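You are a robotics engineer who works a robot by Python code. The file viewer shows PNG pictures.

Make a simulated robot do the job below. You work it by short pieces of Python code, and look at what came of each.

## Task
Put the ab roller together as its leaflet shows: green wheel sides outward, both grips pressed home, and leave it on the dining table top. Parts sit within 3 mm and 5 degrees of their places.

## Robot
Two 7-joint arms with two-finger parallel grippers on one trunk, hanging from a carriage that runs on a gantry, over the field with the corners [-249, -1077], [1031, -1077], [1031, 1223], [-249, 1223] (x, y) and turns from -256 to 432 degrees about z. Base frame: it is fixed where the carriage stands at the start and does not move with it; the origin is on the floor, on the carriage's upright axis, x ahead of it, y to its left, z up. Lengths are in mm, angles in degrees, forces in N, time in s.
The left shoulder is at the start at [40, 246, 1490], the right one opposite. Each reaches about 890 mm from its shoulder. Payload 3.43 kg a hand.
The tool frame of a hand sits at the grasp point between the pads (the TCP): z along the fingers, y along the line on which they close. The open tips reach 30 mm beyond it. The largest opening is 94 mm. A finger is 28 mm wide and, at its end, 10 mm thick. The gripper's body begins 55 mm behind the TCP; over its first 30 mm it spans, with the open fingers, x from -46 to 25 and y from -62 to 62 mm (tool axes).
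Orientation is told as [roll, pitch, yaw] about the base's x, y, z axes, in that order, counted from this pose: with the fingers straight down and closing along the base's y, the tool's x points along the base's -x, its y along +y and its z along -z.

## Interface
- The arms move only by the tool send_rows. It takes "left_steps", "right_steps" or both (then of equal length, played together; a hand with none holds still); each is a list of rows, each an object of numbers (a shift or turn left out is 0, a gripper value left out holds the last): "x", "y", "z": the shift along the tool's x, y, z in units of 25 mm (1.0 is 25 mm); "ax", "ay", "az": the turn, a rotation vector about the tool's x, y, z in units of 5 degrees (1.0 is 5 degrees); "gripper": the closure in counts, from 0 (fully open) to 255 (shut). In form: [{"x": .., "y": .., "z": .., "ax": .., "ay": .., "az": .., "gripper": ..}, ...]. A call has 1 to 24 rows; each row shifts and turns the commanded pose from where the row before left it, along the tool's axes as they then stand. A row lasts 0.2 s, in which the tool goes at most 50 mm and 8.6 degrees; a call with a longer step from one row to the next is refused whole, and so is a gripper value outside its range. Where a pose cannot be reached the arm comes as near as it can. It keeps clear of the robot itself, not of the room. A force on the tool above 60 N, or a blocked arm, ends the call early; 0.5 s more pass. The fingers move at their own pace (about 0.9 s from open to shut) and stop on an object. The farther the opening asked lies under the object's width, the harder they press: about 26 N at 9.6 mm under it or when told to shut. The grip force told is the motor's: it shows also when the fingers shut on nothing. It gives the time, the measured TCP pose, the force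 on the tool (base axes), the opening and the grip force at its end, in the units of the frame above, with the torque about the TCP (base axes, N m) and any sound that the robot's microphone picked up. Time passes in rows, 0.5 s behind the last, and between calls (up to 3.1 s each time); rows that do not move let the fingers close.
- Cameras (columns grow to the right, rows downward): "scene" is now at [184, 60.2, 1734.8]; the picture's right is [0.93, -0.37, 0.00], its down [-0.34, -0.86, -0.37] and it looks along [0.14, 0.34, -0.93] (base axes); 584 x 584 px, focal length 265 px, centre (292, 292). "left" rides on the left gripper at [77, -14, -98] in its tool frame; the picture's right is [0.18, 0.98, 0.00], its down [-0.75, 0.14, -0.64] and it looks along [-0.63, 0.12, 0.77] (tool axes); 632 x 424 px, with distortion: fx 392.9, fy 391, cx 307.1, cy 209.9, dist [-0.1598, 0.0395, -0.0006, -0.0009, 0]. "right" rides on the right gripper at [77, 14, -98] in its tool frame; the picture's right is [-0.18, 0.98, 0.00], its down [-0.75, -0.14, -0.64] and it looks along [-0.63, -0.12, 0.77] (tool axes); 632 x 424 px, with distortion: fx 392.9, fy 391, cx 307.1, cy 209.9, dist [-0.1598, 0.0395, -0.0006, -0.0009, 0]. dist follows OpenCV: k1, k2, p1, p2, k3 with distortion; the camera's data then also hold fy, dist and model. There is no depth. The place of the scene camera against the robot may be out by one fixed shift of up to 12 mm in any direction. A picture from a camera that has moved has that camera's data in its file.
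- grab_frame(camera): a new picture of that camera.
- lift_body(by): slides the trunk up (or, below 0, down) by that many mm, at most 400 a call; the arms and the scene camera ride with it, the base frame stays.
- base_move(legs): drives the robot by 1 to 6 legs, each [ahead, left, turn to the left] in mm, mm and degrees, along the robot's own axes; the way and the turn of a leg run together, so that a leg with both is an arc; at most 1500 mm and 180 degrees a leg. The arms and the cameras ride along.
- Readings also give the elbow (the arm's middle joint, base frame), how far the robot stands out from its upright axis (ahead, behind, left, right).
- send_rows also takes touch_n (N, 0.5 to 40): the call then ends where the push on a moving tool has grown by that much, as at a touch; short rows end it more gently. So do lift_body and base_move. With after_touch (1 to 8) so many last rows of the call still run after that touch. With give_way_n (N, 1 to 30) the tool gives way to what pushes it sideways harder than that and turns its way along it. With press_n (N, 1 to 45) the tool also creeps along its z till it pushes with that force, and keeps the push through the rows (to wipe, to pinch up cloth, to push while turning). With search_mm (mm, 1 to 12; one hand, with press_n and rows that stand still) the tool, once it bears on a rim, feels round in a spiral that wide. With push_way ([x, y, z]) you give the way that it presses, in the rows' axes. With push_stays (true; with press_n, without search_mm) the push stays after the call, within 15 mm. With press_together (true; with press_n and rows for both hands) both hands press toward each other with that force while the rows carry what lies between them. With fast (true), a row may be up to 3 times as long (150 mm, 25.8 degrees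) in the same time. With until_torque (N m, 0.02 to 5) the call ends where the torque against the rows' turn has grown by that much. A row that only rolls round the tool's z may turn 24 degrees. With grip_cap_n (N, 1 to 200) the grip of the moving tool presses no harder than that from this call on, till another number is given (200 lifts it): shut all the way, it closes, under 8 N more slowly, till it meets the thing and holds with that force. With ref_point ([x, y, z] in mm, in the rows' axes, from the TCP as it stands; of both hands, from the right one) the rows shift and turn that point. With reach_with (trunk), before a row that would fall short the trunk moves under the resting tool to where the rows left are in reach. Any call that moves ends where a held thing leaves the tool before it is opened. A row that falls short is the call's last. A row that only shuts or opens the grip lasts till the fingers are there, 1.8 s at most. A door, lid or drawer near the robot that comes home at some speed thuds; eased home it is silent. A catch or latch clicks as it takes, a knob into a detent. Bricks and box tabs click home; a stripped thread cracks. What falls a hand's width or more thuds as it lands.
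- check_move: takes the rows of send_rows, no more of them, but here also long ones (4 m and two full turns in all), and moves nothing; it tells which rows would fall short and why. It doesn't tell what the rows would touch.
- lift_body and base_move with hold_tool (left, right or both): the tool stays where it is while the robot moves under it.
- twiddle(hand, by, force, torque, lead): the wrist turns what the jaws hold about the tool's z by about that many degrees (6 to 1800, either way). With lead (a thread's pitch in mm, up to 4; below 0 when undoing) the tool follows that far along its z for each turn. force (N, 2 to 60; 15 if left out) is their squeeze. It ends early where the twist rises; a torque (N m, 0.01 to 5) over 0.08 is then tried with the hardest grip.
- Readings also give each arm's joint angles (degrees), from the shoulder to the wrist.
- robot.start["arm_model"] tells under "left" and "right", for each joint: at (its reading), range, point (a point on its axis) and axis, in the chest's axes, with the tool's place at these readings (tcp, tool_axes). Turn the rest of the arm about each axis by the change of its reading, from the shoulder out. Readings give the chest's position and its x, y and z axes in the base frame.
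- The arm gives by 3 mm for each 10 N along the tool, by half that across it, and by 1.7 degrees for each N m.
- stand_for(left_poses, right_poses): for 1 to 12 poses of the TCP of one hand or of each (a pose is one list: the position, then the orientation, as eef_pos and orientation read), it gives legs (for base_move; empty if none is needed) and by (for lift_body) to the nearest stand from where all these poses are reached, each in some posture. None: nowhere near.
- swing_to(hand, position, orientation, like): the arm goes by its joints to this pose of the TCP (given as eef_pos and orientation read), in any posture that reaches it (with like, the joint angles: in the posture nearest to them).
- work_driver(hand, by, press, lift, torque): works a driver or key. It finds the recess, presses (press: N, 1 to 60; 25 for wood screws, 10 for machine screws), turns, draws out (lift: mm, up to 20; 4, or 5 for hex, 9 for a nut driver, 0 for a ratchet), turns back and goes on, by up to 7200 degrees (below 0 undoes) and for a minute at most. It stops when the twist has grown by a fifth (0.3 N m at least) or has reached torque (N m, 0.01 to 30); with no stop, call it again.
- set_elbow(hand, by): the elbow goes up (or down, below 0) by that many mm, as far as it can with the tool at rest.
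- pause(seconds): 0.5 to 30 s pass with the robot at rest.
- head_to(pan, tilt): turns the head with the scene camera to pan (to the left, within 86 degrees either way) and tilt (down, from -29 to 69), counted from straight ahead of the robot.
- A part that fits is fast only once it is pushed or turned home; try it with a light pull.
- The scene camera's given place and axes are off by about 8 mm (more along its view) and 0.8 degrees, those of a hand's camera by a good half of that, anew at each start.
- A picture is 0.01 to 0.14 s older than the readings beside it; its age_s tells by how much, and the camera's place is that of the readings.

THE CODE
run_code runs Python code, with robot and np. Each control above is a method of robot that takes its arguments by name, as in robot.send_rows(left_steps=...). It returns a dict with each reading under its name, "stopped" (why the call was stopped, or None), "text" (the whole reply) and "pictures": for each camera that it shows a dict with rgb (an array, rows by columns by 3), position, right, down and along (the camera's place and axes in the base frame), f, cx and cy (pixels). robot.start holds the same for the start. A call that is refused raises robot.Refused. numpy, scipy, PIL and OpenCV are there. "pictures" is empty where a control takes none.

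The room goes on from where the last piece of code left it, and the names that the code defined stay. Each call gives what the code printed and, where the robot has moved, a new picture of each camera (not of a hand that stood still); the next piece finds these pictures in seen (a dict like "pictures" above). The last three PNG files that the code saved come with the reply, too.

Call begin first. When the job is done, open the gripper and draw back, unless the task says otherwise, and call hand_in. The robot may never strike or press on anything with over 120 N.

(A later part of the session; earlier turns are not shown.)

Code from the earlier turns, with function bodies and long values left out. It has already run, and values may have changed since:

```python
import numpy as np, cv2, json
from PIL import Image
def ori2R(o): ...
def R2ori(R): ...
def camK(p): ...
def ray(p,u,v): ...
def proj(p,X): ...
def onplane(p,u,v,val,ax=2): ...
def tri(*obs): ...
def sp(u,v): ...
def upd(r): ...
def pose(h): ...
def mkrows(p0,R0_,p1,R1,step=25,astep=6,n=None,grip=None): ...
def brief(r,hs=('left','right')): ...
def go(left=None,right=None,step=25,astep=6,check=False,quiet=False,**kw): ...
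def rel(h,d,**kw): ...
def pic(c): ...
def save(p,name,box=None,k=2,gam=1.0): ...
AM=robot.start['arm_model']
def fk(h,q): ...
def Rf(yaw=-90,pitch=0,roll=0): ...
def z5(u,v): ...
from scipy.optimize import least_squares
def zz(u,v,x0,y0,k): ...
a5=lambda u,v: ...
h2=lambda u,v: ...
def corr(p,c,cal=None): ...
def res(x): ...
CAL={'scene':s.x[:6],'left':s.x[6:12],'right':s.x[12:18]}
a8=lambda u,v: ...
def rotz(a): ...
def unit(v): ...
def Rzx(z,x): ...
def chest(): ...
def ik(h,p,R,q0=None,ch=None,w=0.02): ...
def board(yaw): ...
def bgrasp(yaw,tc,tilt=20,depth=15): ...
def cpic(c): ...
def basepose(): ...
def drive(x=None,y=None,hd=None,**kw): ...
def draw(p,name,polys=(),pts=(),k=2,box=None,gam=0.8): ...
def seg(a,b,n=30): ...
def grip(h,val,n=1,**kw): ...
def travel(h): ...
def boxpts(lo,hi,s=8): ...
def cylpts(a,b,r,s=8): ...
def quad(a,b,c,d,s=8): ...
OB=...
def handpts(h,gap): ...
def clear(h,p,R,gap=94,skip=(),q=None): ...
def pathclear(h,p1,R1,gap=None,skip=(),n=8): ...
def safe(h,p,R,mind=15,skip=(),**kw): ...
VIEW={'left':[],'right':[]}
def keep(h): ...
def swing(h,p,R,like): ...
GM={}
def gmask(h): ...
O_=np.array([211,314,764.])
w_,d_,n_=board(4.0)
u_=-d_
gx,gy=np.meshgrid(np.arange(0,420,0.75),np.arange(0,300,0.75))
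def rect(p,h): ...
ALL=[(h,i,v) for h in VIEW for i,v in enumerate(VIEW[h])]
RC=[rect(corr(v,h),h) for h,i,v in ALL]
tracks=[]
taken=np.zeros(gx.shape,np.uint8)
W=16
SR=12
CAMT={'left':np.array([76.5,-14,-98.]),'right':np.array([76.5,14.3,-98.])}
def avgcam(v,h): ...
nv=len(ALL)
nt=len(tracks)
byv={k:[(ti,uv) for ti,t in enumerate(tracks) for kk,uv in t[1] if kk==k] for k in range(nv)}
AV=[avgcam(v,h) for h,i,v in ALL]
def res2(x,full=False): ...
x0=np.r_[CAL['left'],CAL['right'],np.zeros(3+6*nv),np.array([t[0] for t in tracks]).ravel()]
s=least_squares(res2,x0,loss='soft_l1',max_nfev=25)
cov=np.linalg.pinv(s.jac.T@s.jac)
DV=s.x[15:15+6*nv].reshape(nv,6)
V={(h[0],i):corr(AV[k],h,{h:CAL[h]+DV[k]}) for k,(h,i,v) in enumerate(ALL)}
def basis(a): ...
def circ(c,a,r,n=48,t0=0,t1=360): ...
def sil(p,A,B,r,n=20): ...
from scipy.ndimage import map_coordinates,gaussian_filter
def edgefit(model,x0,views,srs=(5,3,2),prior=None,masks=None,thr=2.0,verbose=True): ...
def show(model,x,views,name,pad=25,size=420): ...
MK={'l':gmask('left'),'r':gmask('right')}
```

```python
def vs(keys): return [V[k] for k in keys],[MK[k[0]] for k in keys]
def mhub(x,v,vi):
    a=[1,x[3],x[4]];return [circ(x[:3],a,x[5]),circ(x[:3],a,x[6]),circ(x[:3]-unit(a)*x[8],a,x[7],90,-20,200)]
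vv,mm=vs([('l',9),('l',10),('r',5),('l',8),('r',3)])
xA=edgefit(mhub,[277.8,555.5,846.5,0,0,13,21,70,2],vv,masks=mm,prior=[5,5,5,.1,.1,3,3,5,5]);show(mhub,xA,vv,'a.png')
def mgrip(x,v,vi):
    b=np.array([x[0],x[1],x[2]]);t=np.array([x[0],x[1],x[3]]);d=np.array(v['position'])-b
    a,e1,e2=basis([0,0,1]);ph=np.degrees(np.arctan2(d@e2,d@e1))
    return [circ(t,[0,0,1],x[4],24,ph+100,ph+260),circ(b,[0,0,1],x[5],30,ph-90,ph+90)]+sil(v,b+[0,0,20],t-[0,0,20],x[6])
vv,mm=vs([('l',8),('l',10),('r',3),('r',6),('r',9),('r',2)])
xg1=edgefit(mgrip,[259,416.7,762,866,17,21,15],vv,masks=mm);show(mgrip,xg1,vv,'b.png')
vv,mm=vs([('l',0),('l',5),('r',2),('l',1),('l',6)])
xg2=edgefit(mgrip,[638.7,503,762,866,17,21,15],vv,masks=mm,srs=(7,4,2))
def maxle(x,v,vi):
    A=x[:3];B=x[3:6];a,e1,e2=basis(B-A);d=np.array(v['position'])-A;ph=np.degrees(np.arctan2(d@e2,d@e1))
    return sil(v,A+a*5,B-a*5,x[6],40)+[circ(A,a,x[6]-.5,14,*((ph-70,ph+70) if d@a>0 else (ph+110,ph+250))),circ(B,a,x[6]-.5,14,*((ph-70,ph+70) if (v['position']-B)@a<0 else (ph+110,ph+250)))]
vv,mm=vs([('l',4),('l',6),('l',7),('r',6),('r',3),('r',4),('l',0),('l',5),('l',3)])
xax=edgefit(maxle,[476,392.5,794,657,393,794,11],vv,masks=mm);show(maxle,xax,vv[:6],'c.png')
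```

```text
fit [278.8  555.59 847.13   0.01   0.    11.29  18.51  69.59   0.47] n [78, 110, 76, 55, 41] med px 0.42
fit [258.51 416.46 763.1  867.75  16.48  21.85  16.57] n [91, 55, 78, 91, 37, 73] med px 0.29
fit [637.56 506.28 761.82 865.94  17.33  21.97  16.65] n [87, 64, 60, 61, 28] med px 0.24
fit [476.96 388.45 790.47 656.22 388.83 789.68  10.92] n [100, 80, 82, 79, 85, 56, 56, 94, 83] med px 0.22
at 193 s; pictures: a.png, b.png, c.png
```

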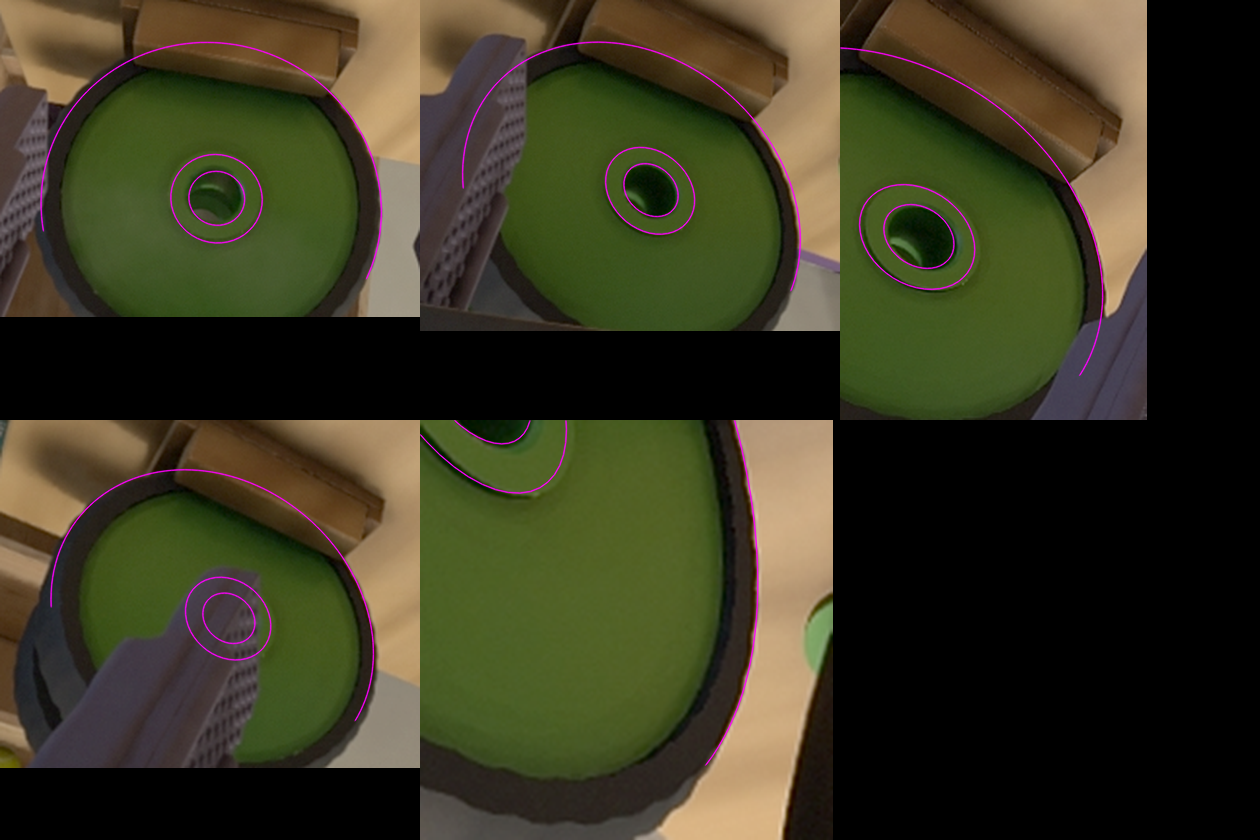

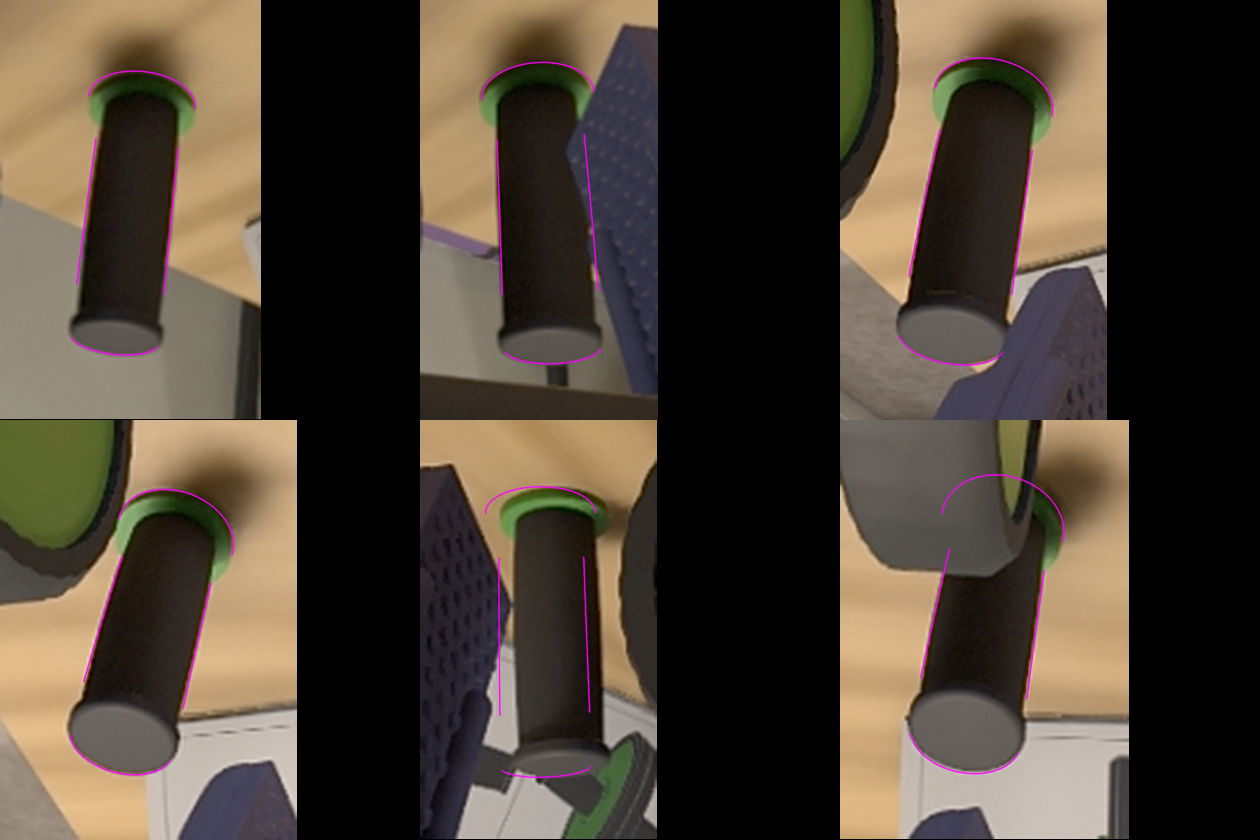

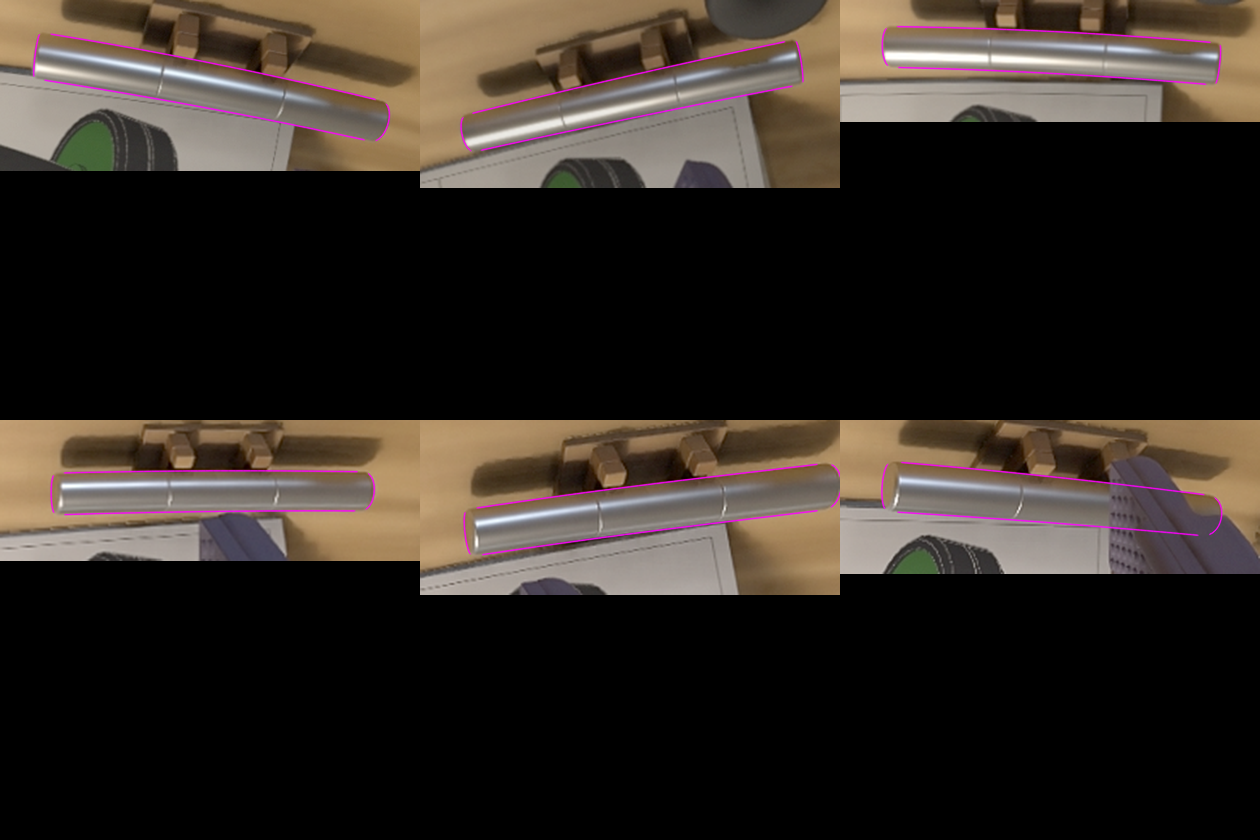

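```python
def mwh(x,v,vi):
    return [circ([xx,x[4],x[5]],[1,0,0],x[6],40,190,330) for xx in x[:4]]
vv,mm=vs([('r',0),('r',7),('r',2)])
draw(V['r',0],'a.png',[circ([xx,556,847],[1,0,0],69) for xx in (278,248,208,178)],k=3,box=(160,0,460,260))
def Rin(h,tilt):   # hand pointing inward, tilt below horizontal, camera up
    s_=1 if h=='right' else -1;t=np.radians(tilt)
    return Rzx([s_*np.cos(t),0,-np.sin(t)],[0,0,1])
def marg(h,q):
    rg=np.array(AM[h]['range']);return min((q-rg[:,0]).min(),(rg[:,1]-q).min())
def bestik(h,p,R,ch=None,q7s=(-120,0,120),q2=25):
    o=[]
    for q7 in q7s:
        q,e,pts=ik(h,p,R,q0=[5,q2,-20,75,0,-45,q7],ch=ch,w=0.05)
        o.append((e>2,-marg(h,q),q,e))
    o.sort(key=lambda a:a[:2]);return o[0][2],o[0][3]
XW=400;YW=530
for by,cz in [(880,1420),(880,1480),(950,1400)]:
    ch=(np.array([XW,by,cz]),rotz(-90));print(by,cz)
    for t in (20,30):
        print(' R grip',t,*bestik('right',[XW-150,YW,835],Rin('right',t),ch));print(' L grip',t,*bestik('left',[XW+150,YW,835],Rin('left',t),ch))
    print(' L axle pick',*bestik('left',[645,389,800],Rin('left',45),ch));print(' L axle hold',*bestik('left',[XW+78,YW,842],Rin('left',45),ch))
    Rw=Rf(pitch=-45);print(' R wheel',*bestik('right',np.array([XW,YW,835])-Rw[:,2]*55,Rw,ch));print(' R wheel flip',*bestik('right',np.array([XW-40,YW,835])-Rw[:,2]*55,Rw@rotz(180),ch))
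```

```text
880 1420
 R grip 20 [  27.   42.  -78.   67.  -29.   44. -170.] 0.2
 L grip 20 [  27.   42.  -78.   67.  -29.   44. -170.] 0.2
 R grip 30 [  6.  24. -16.  63. -76.   1. 160.] 0.1
 L grip 30 [  6.  24. -16.  63. -76.   1. 160.] 0.1
 L axle pick [ 34.  -7.  59.  40.  19. -88.  29.] 0.1
 L axle hold [ -1.   3.   4.  77. -81. -41. 161.] 0.2
 R wheel [-25.  -5. -45.  96.  49. -24. -10.] 0.1
 R wheel flip [  57.   11. -128.  102.  -36.  -86.  -17.] 0.2
880 1480
 R grip 20 [  31.   32.  -92.   48.  -15.   55. -164.] 0.2
 L grip 20 [  31.   32.  -92.   48.  -15.   55. -164.] 0.2
 R grip 30 [ 16.  17. -12.  33. -77.  -3. 139.] 0.2
 L grip 30 [ 16.  17. -12.  33. -77.  -3. 139.] 0.2
 L axle pick [  42.   15. -120.   11.   -0.   59. -137.] 14.1
 L axle hold [  4.  12. -15.  64. -65. -24. 157.] 0.1
 R wheel [  0.  10. -78.  80.  61. -40.  26.] 0.2
 R wheel flip [  55.    5. -139.   91.  -19.  -80.  -22.] 0.2
950 1400
 R grip 20 [  36.   37.  -80.   58.  -33.   49. -168.] 0.2
 L grip 20 [  36.   37.  -80.   58.  -33.   49. -168.] 0.2
 R grip 30 [ 19.  20. -13.  49. -81.  -4. 157.] 0.1
 L grip 30 [ 19.  20. -13.  49. -81.  -4. 157.] 0.1
 L axle pick [  52.   15. -124.   11.   -1.   64. -130.] 6.8
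 L axle hold [  26.   31.  -52.   75.  -55.   -2. -170.] 0.1
 R wheel [ 14.  13. -84.  92.  65. -57.  22.] 0.3
 R wheel flip [  61.   16. -124.  101.  -25.  -78.  -32.] 0.2
at 193 s; pictures: a.png
```

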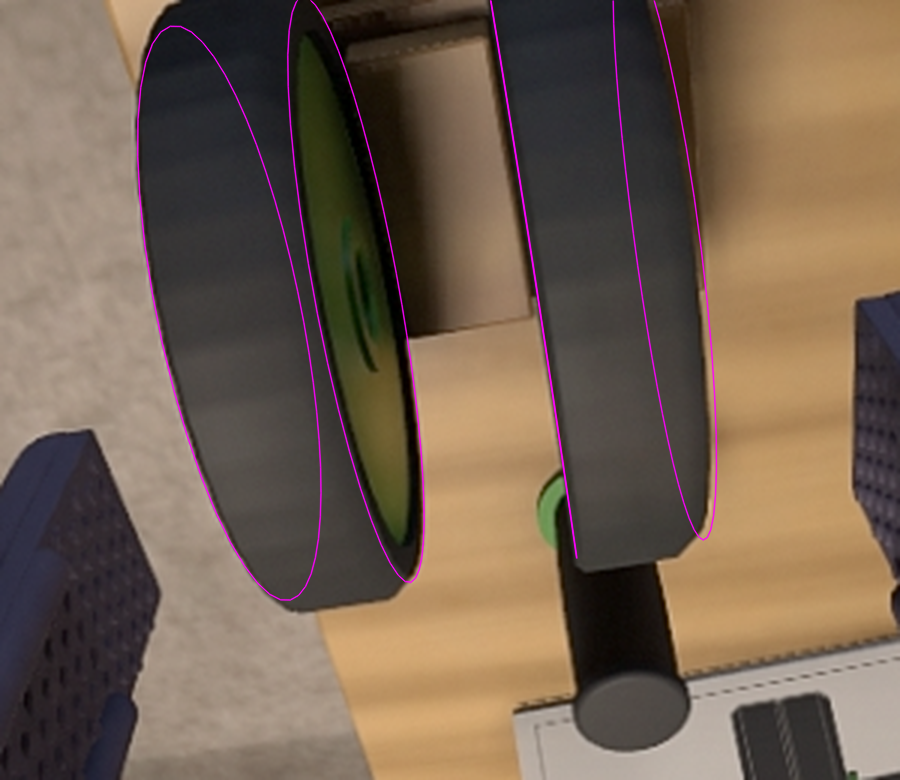

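```python
print('rack base',tri((V['l',9],*h2(465,70)),(V['l',10],222,62),(V['l',8],*h2(296,33))),tri((V['l',9],*h2(753,126)),(V['l',10],343,118),(V['l',8],*h2(495,140))))
print('rack wall',tri((V['l',9],*h2(476,152)),(V['l',8],*h2(286,97))),tri((V['l',9],*h2(728,203)),(V['l',8],*h2(474,177))))
print('rack -x',onplane(V['r',9],*h2(535,162),762),onplane(V['r',9],*h2(798,86),762))
OB['wA']=cylpts([248,556,847],[278,556,847],72,6);OB['wB']=cylpts([178,556,847],[208,556,847],72,6)
OB['g1']=cylpts([258.5,416.5,762],[258.5,416.5,868],18,6);OB['g2']=cylpts([637.6,506.3,762],[637.6,506.3,868],18,6)
OB['axle']=cylpts([477,388.5,790],[656.5,388.8,790],11,5);OB['cradle']=boxpts([528,368,762],[606,410,790],6)
OB['bar']=np.vstack([boxpts([850,510,762],[1200,640,880]),cylpts([775,560,870],[900,560,870],16)])
safe('right',[40,600,1020],Rf(-60,-30))
safe('right',[190,600,1040],Rf(-90,-40))
Rax=Rf(-180,-35)
cax=np.array([637.5,388.8,790.]);pax=cax-Rax[:,2]*12
for b,cz in [((450,860),1440),((500,860),1440),((500,880),1420),((550,860),1440)]:
    print(b,cz,*ik('left',pax,Rax,q0=[10,15,-10,60,-40,-40,-20],ch=(np.array([*b,cz]),rotz(-90)),w=.05)[:2])
print(clear('left',pax,Rax,40,skip=('axle',)))
```

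```text
rack base (array([300.2, 603.7, 768.9]), [2.1, 0.9, 2.0]) (array([300.8, 508.1, 768.5]), [2.1, 0.4, 1.9])
rack wall (array([290.7, 596.7, 792.1]), [1.7, 1.7]) (array([314. , 519. , 804.7]), [0.5, 0.5])
rack -x [162.86 508.96 762.  ] [163.98 609.26 762.  ]
every row is in reach
right [39.7, 601.5, 1017.0] [0.1, -30.1, -59.8] F [-0.5, -1.0, 0.0] T [0.03, 0.0, 0.02] gap 93.7 0.0 q [-31.9, 43.3, 6.6, 110.7, -44.3, -26.8, 38.6]
every row is in reach
right [190.6, 597.9, 1041.0] [0.1, -39.7, -90.1] F [0.6, -0.1, 0.1] T [-0.01, -0.01, -0.01] gap 93.7 0.0 q [-34.2, 16.0, -19.3, 122.6, 20.7, -46.6, 5.3]
(450, 860) 1440 [ 28.  14.  -9.  31. -66. -31. -38.] 0.1
(500, 860) 1440 [ 26.  10. -11.  35. -63. -33. -35.] 0.1
(500, 880) 1420 [ 29.  10. -10.  35. -65. -35. -33.] 0.1
(550, 860) 1440 [ 25.   6. -12.  37. -60. -35. -33.] 0.1
{('table', 'fing'): np.float64(6.847522993747557), ('table', 'cam'): np.float64(43.366680269529354), ('leaflet', 'fing'): np.float64(15.206696190768467), ('leaflet', 'body'): np.float64(36.63912099045545), ('plates', 'body'): np.float64(12.141791696169284), ('plates', 'cam'): np.float64(35.36659382901031), ('collars', 'fing'): np.float64(57.697040702947966), ('collars', 'body'): np.float64(49.61125521142221), ('collars', 'cam'): np.float64(15.498907815472686), ('g2', 'fing'): np.float64(59.51713896373335), ('g2', 'body'): np.float64(35.665302707692724), ('cradle', 'fing'): np.float64(9.744582314240171)}
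at 196 s; pictures: scene, right
```

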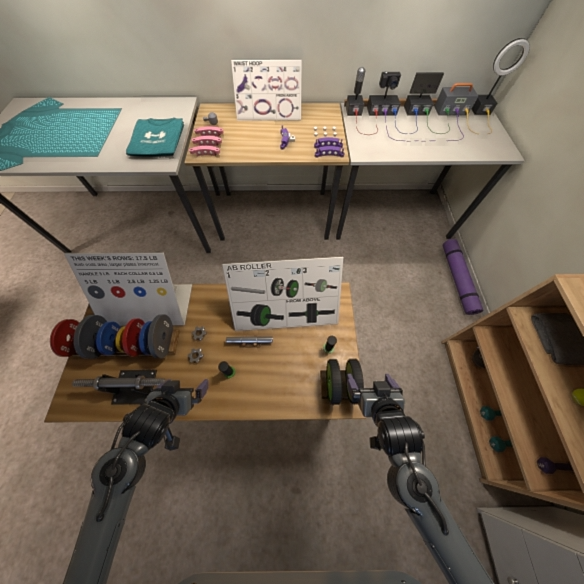

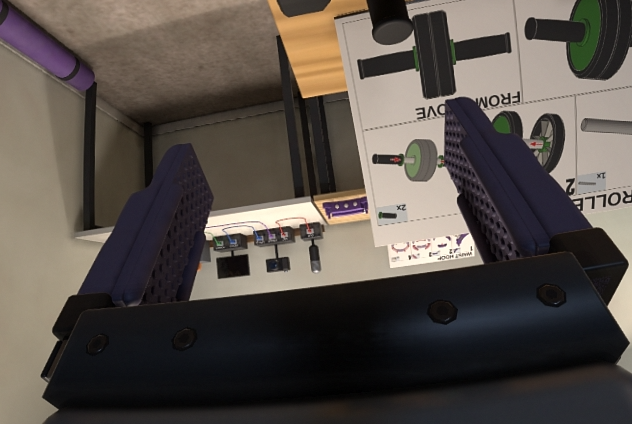

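```python
OB['rack']=np.vstack([boxpts([162,508,762],[301,606,770],6),boxpts([166,514,770],[297,600,797],6)])
OB['plates']=np.vstack([cylpts([850,400,862],[1250,400,862],92),boxpts([825,330,762],[1250,480,800])])
pl,Rl=travel('left');pr,Rr=travel('right')
go(left=(pl+[-30,0,-20],Rf(pitch=-40)),right=(pr+[0,0,0],Rf(pitch=-45)))
drive(490,865)
r=upd(robot.lift_body(by=-130));brief(r);print(r['chest position'])
robot.head_to(pan=0,tilt=69)
```

```text
left [609.6, 491.9, 1136.0] [0.2, -40.0, -89.9] F [0.8, 0.7, -0.2] T [-0.05, -0.02, 0.0] gap 93.8 0.1 q [-14.0, 20.0, -19.3, 125.5, 13.4, -68.9, 14.9]
right [192.2, 496.4, 1158.2] [0.2, -44.7, -90.1] F [0.0, -0.2, 0.4] T [0.03, -0.03, 0.0] gap 93.7 0.1 q [-16.8, 13.8, -18.8, 128.8, 24.0, -64.8, -1.1]
base (array([489.9, 867.2]), np.float64(-90.13750960681335)) [699.8, 428.1, 1136.9] [282.5, 432.5, 1159.3]
left [699.6, 428.7, 1007.5] [0.2, -40.1, -89.7] F [-0.1, 0.0, 0.4] T [0.01, 0.01, 0.0] gap 93.8 0.1 q [-14.0, 19.8, -19.1, 125.6, 13.3, -68.8, 14.8]
right [283.8, 432.5, 1031.0] [0.2, -44.8, -90.0] F [0.0, -0.6, -0.6] T [-0.02, -0.02, 0.01] gap 93.7 0.0 q [-16.8, 13.8, -19.0, 128.8, 24.2, -64.8, -1.2]
[489.6, 865.6, 1404.3]
at 202 s; pictures: scene, right, left
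```

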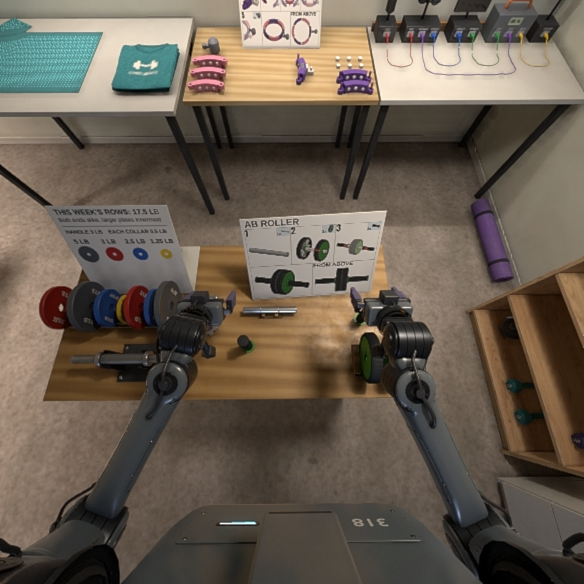

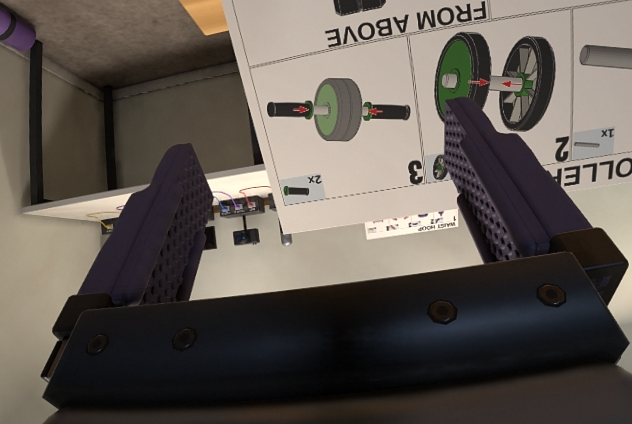

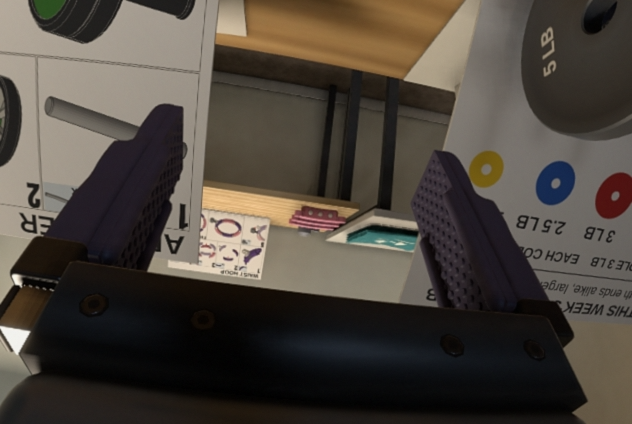

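```python
def cnt(mm): return float(np.clip(255*(1-mm/93.8),0,255))
grip('left',cnt(40))
Rax=Rf(-180,-32);pax=cax-Rax[:,2]*12
r=safe('left',[640,420,940],Rf(-125,-35),mind=20)
if r: r=safe('left',pax+[0,0,70],Rax,mind=15)
def hp(h):
    p=dict(pic(h));p['tcp']=pose(h);return corr(avgcam(p,h),h)
L=hp('left');draw(L,'a.png',maxle(xax,L,0))
```

```text
left [697.9, 429.6, 1005.6] [0.1, -40.0, -89.7] F [-0.1, 0.8, -0.9] T [0.01, 0.02, -0.01] gap 39.7 0.1 q [-14.1, 19.8, -19.1, 125.6, 13.3, -68.8, 14.8]
every row is in reach
left [640.6, 418.8, 942.5] [0.1, -35.2, -125.3] F [-0.2, 0.2, 0.1] T [0.0, 0.02, 0.03] gap 39.7 0.1 q [-8.2, -4.4, 8.4, 109.0, -53.7, -63.9, 10.9]
clear {('g2', 'fing'): 52, ('plates', 'cam'): 53, ('axle', 'fing'): 40, ('leaflet', 'fing'): 49, ('cradle', 'fing'): 58}
every row is in reach
left [646.9, 388.8, 868.4] [-0.4, -32.0, -179.7] F [-0.3, -0.6, 0.1] T [0.02, -0.01, -0.03] gap 39.7 0.1 q [24.3, 20.4, -20.0, 64.9, -78.7, -31.2, -1.9]
at 208 s; pictures: scene, left, a.png
```

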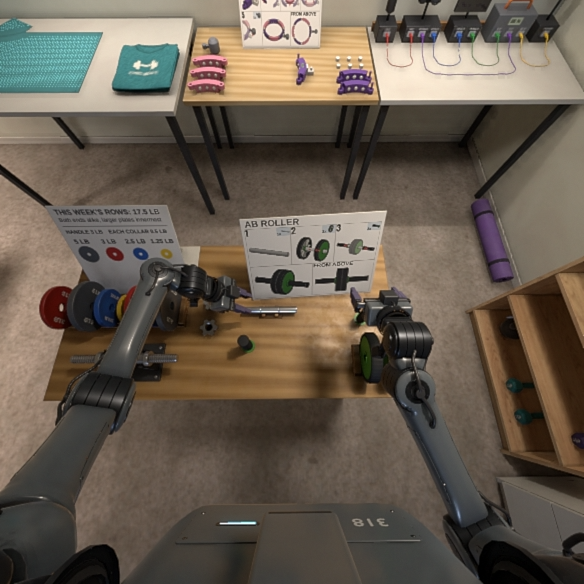

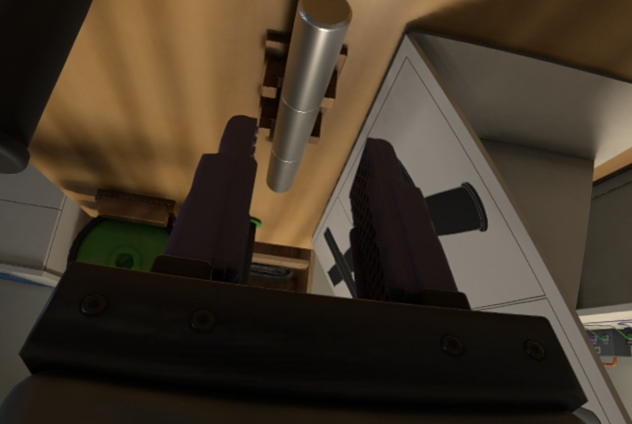

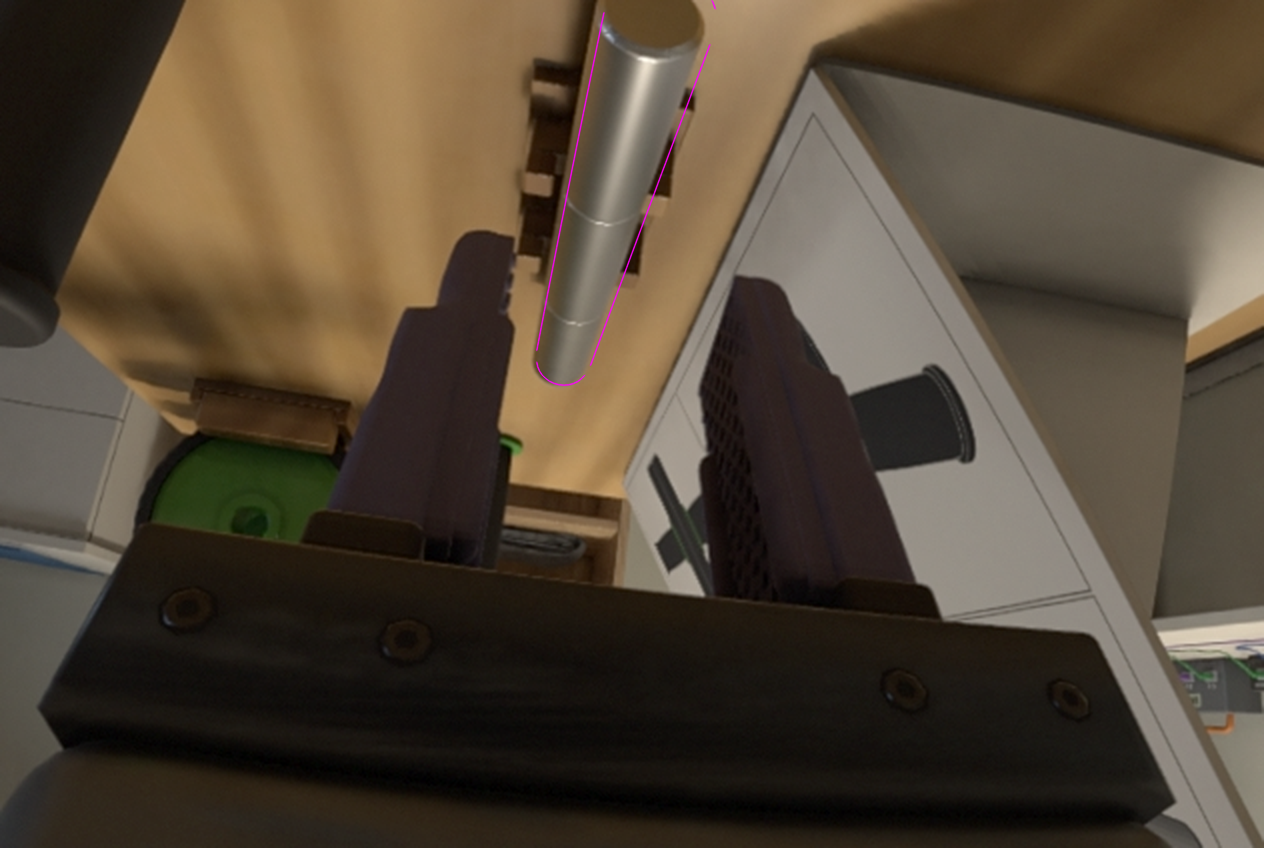

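```python
pax=cax+[0,1,0]-Rax[:,2]*12
q,e,pts=ik('left',pax,Rax);print(q,e,pts[3:].round())
print({k:round(v) for k,v in clear('left',pax,Rax,40,skip=('axle',),q=q).items()})
S=cpic('scene')
draw(S,'a.png',[circ([850,400,862],[1,0,0],92),circ([880,400,862],[1,0,0],92)],k=5,box=(100,230,320,420))
print(tri((V['l',0],579,264),(V['l',1],529,188)))
draw(V['l',1],'b.png',[circ([850,400,862],[1,0,0],92)])
```

```text
[ 26.  18. -25.  50. -67. -27. -16.] 0.0 [[ 826.  657. 1123.]
 [ 810.  399. 1002.]
 [ 745.  390.  961.]
 [ 715.  390.  915.]]
{('table', 'fing'): 7, ('table', 'cam'): 50, ('leaflet', 'fing'): 16, ('leaflet', 'body'): 36, ('plates', 'body'): 36, ('plates', 'cam'): 52, ('plates', 'arm'): 5, ('collars', 'body'): 53, ('collars', 'cam'): 23, ('g2', 'fing'): 59, ('g2', 'body'): 35, ('cradle', 'fing'): 10}
(array([872.2, 392.7, 849.9]), [0.8, 0.8])
at 208 s; pictures: a.png, b.png
```

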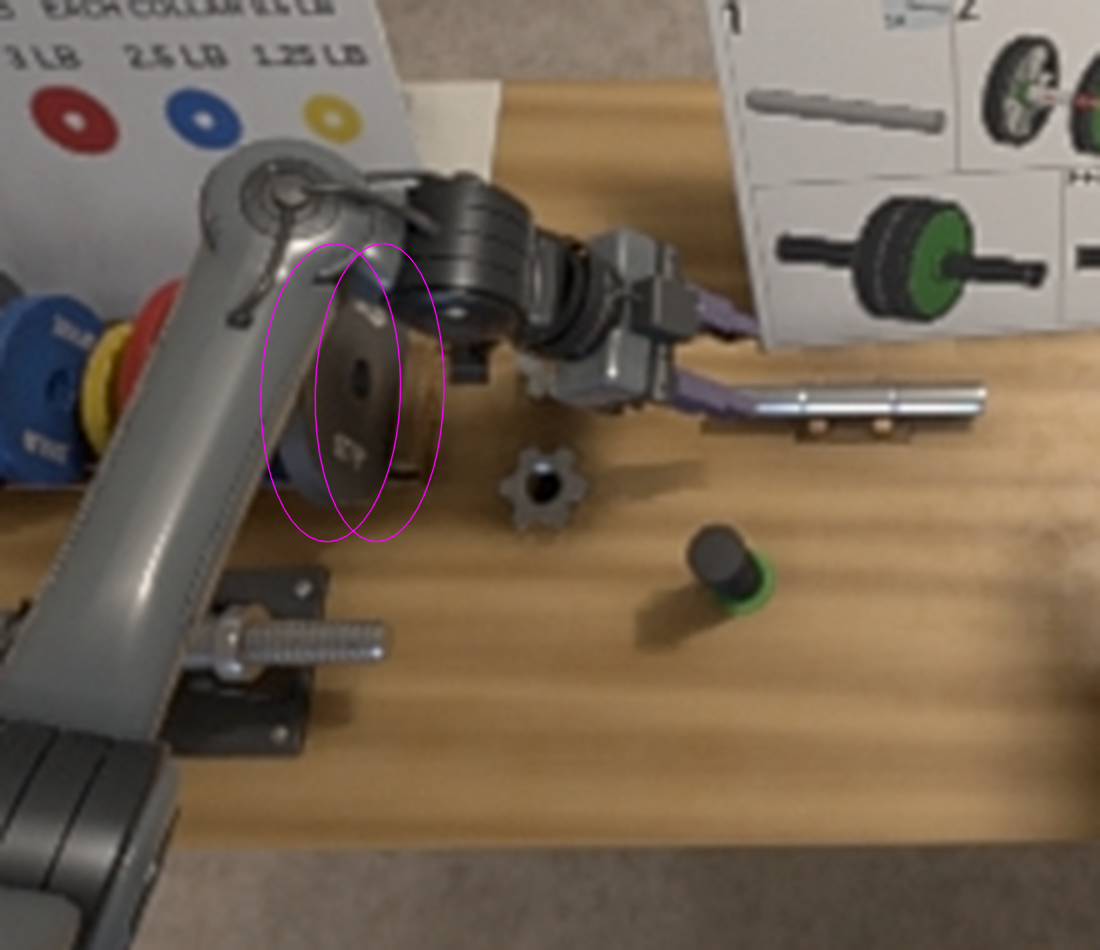

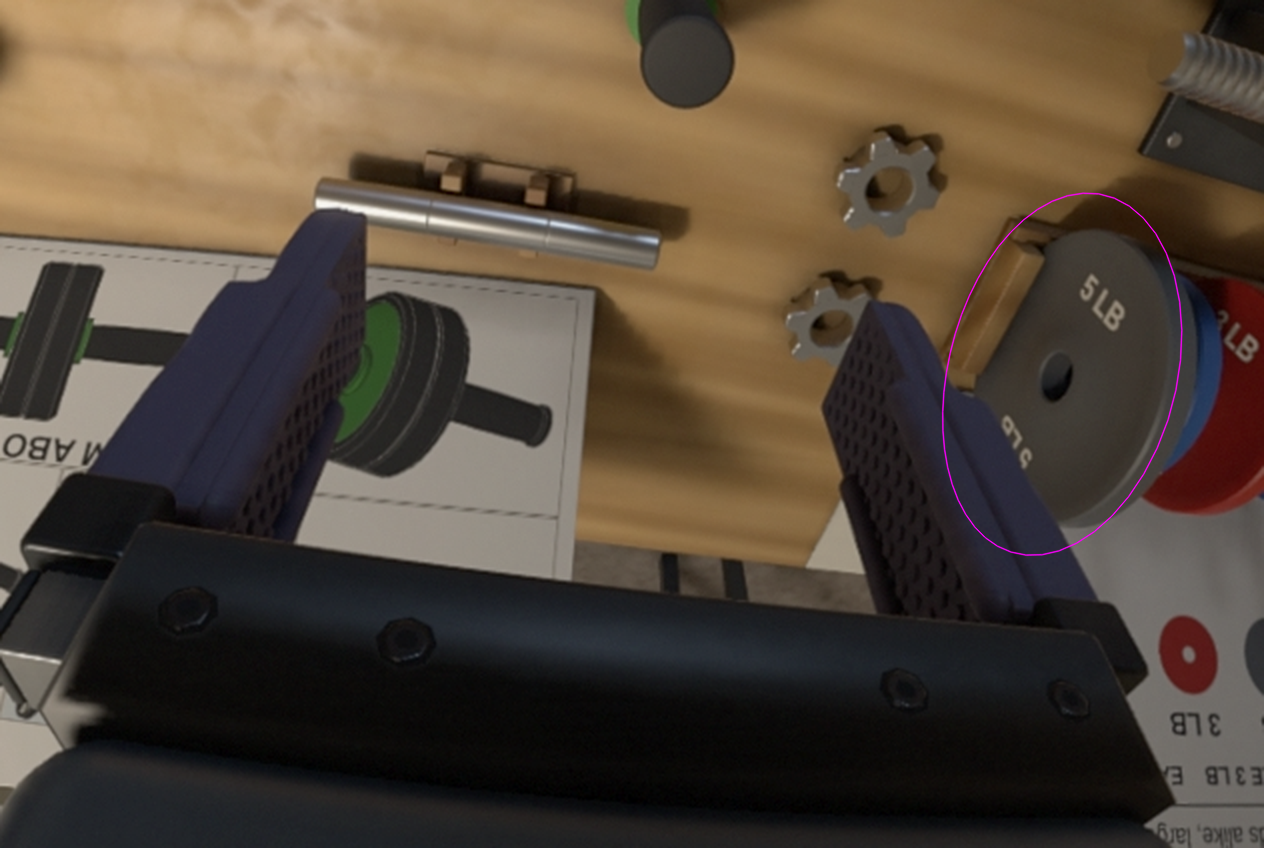

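```python
OB['plates']=np.vstack([cylpts([868,393,850],[1250,393,850],82),boxpts([835,330,762],[1250,470,800])])
r=safe('left',pax+[0,0,25],Rax,mind=5,skip=('axle',),step=12)
L=hp('left');save(L,'a.png',None,2,.8)
r=go(left=(pax,Rax),step=4,touch_n=3)
L=hp('left');draw(L,'b.png',maxle(xax,L,0))
```

```text
clear {('leaflet', 'fing'): 28, ('g2', 'fing'): 59, ('cradle', 'fing'): 20, ('g2', 'body'): 40, ('table', 'fing'): 31, ('leaflet', 'body'): 48, ('collars', 'cam'): 47}
every row is in reach
left [642.3, 390.6, 825.8] [0.1, -31.9, -179.9] F [-0.5, 0.3, -0.1] T [0.01, -0.04, 0.0] gap 39.7 0.1 q [25.1, 19.8, -25.2, 57.1, -70.5, -27.2, -9.2]
left [643.2, 390.5, 802.0] [0.0, -31.9, -179.9] F [-0.7, -0.4, 0.2] T [-0.04, -0.02, 0.01] gap 39.7 0.0 q [26.5, 18.4, -27.0, 49.9, -66.6, -25.0, -14.7]
at 211 s; pictures: scene, left, a.png, b.png
```

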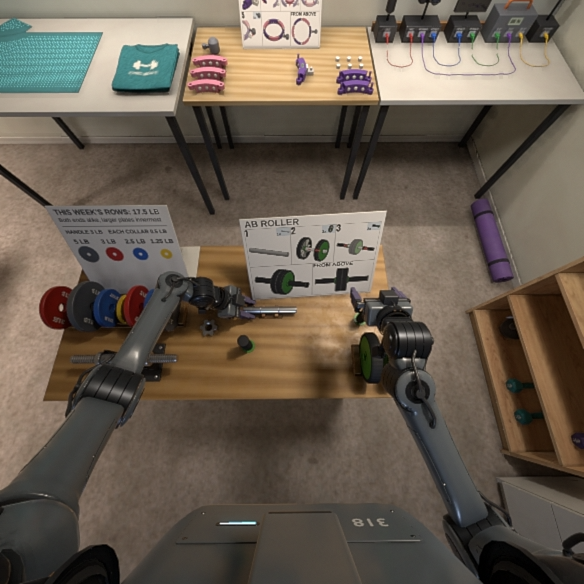

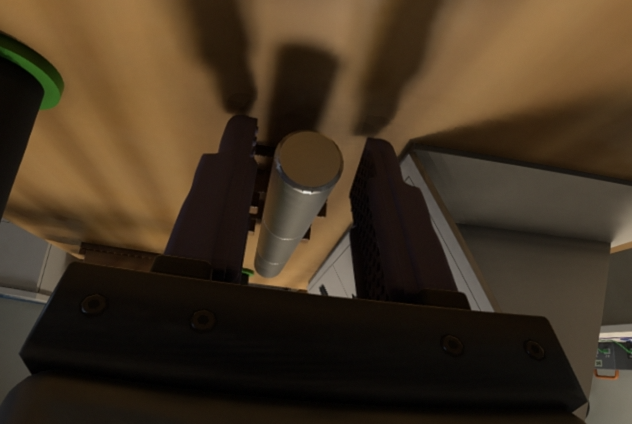

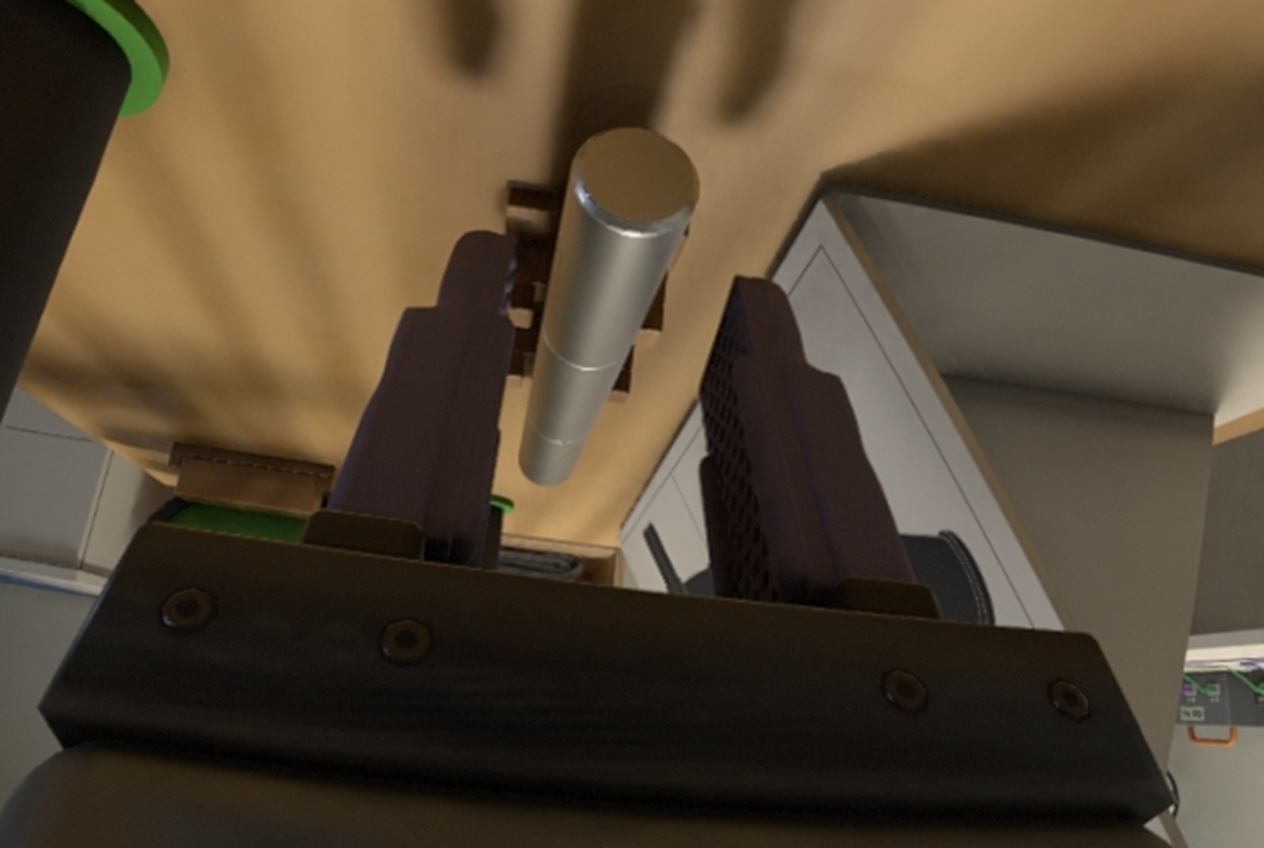

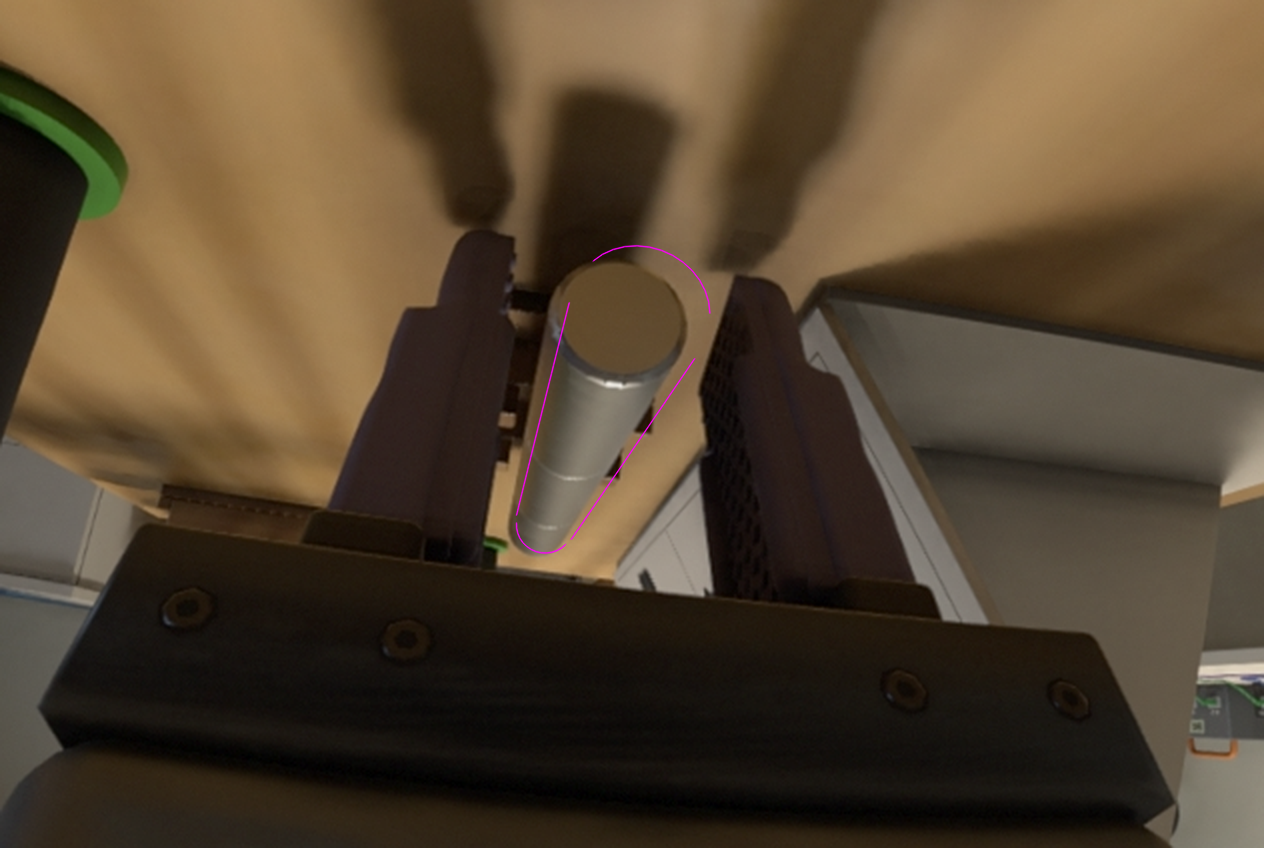

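```python
def tcam(p,h):   # picture with the camera placed in the tool frame
    s_=1 if h=='left' else -1
    q=dict(p);al=unit([-36.14,6.8*s_,43.95]);ri=unit([10.55*s_,56.32,0]);ri=unit(ri-al*(ri@al))
    q['position']=CAMT[h].copy();q['right']=ri;q['along']=al;q['down']=np.cross(al,ri);return corr(q,h)
def fingerlines(g): return [np.vstack([seg([14,s_*g/2,-40],[14,s_*g/2,30]),seg([14,s_*g/2,30],[-14,s_*g/2,30])]) for s_ in(1,-1)]
Lt=tcam(L,'left');draw(Lt,'a.png',fingerlines(39.7),k=4,box=(180,90,460,320))
r=upd(robot.pause(seconds=1));F0=np.array(r['left_contact_force']);T0=np.array(r['left_ft_torque']);print(F0,T0)
grip('left',cnt(25));grip('left',255,3)
La=tcam(pic('left'),'left')
rel('left',[0,0,25],step=4)
r=upd(robot.pause(seconds=1.5));print(np.array(r['left_contact_force'])-F0,np.array(r['left_ft_torque'])-T0)
Lb=tcam(pic('left'),'left')
save(np.hstack([La['rgb'][90:320,200:420],Lb['rgb'][90:320,200:420]]),'b.png',None,3,.7)
```

```text
[ 0.2  0.2 -0.3] [ 0.    0.   -0.02]
left [641.6, 389.6, 800.3] [0.1, -31.9, 179.8] F [1.2, 0.1, 0.7] T [0.03, -0.01, -0.02] gap 25.3 1.7 q [26.7, 18.3, -27.2, 49.7, -66.7, -25.0, -14.8]
left [641.6, 389.6, 800.2] [0.1, -31.9, 179.8] F [0.6, -0.3, 0.0] T [0.02, 0.06, 0.05] gap 24.1 25.9 q [26.7, 18.3, -27.2, 49.7, -66.7, -25.0, -14.8]
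left [644.0, 389.8, 824.8] [0.0, -32.0, 179.7] F [0.8, 1.1, -0.8] T [-0.01, -0.09, 0.0] gap 20.9 25.4 q [25.9, 19.8, -25.8, 55.8, -70.6, -26.6, -9.8]
[-0.1  0.4 -0.6] [-0.01 -0.11 -0.03]
at 217 s; pictures: scene, left, a.png, b.png
```

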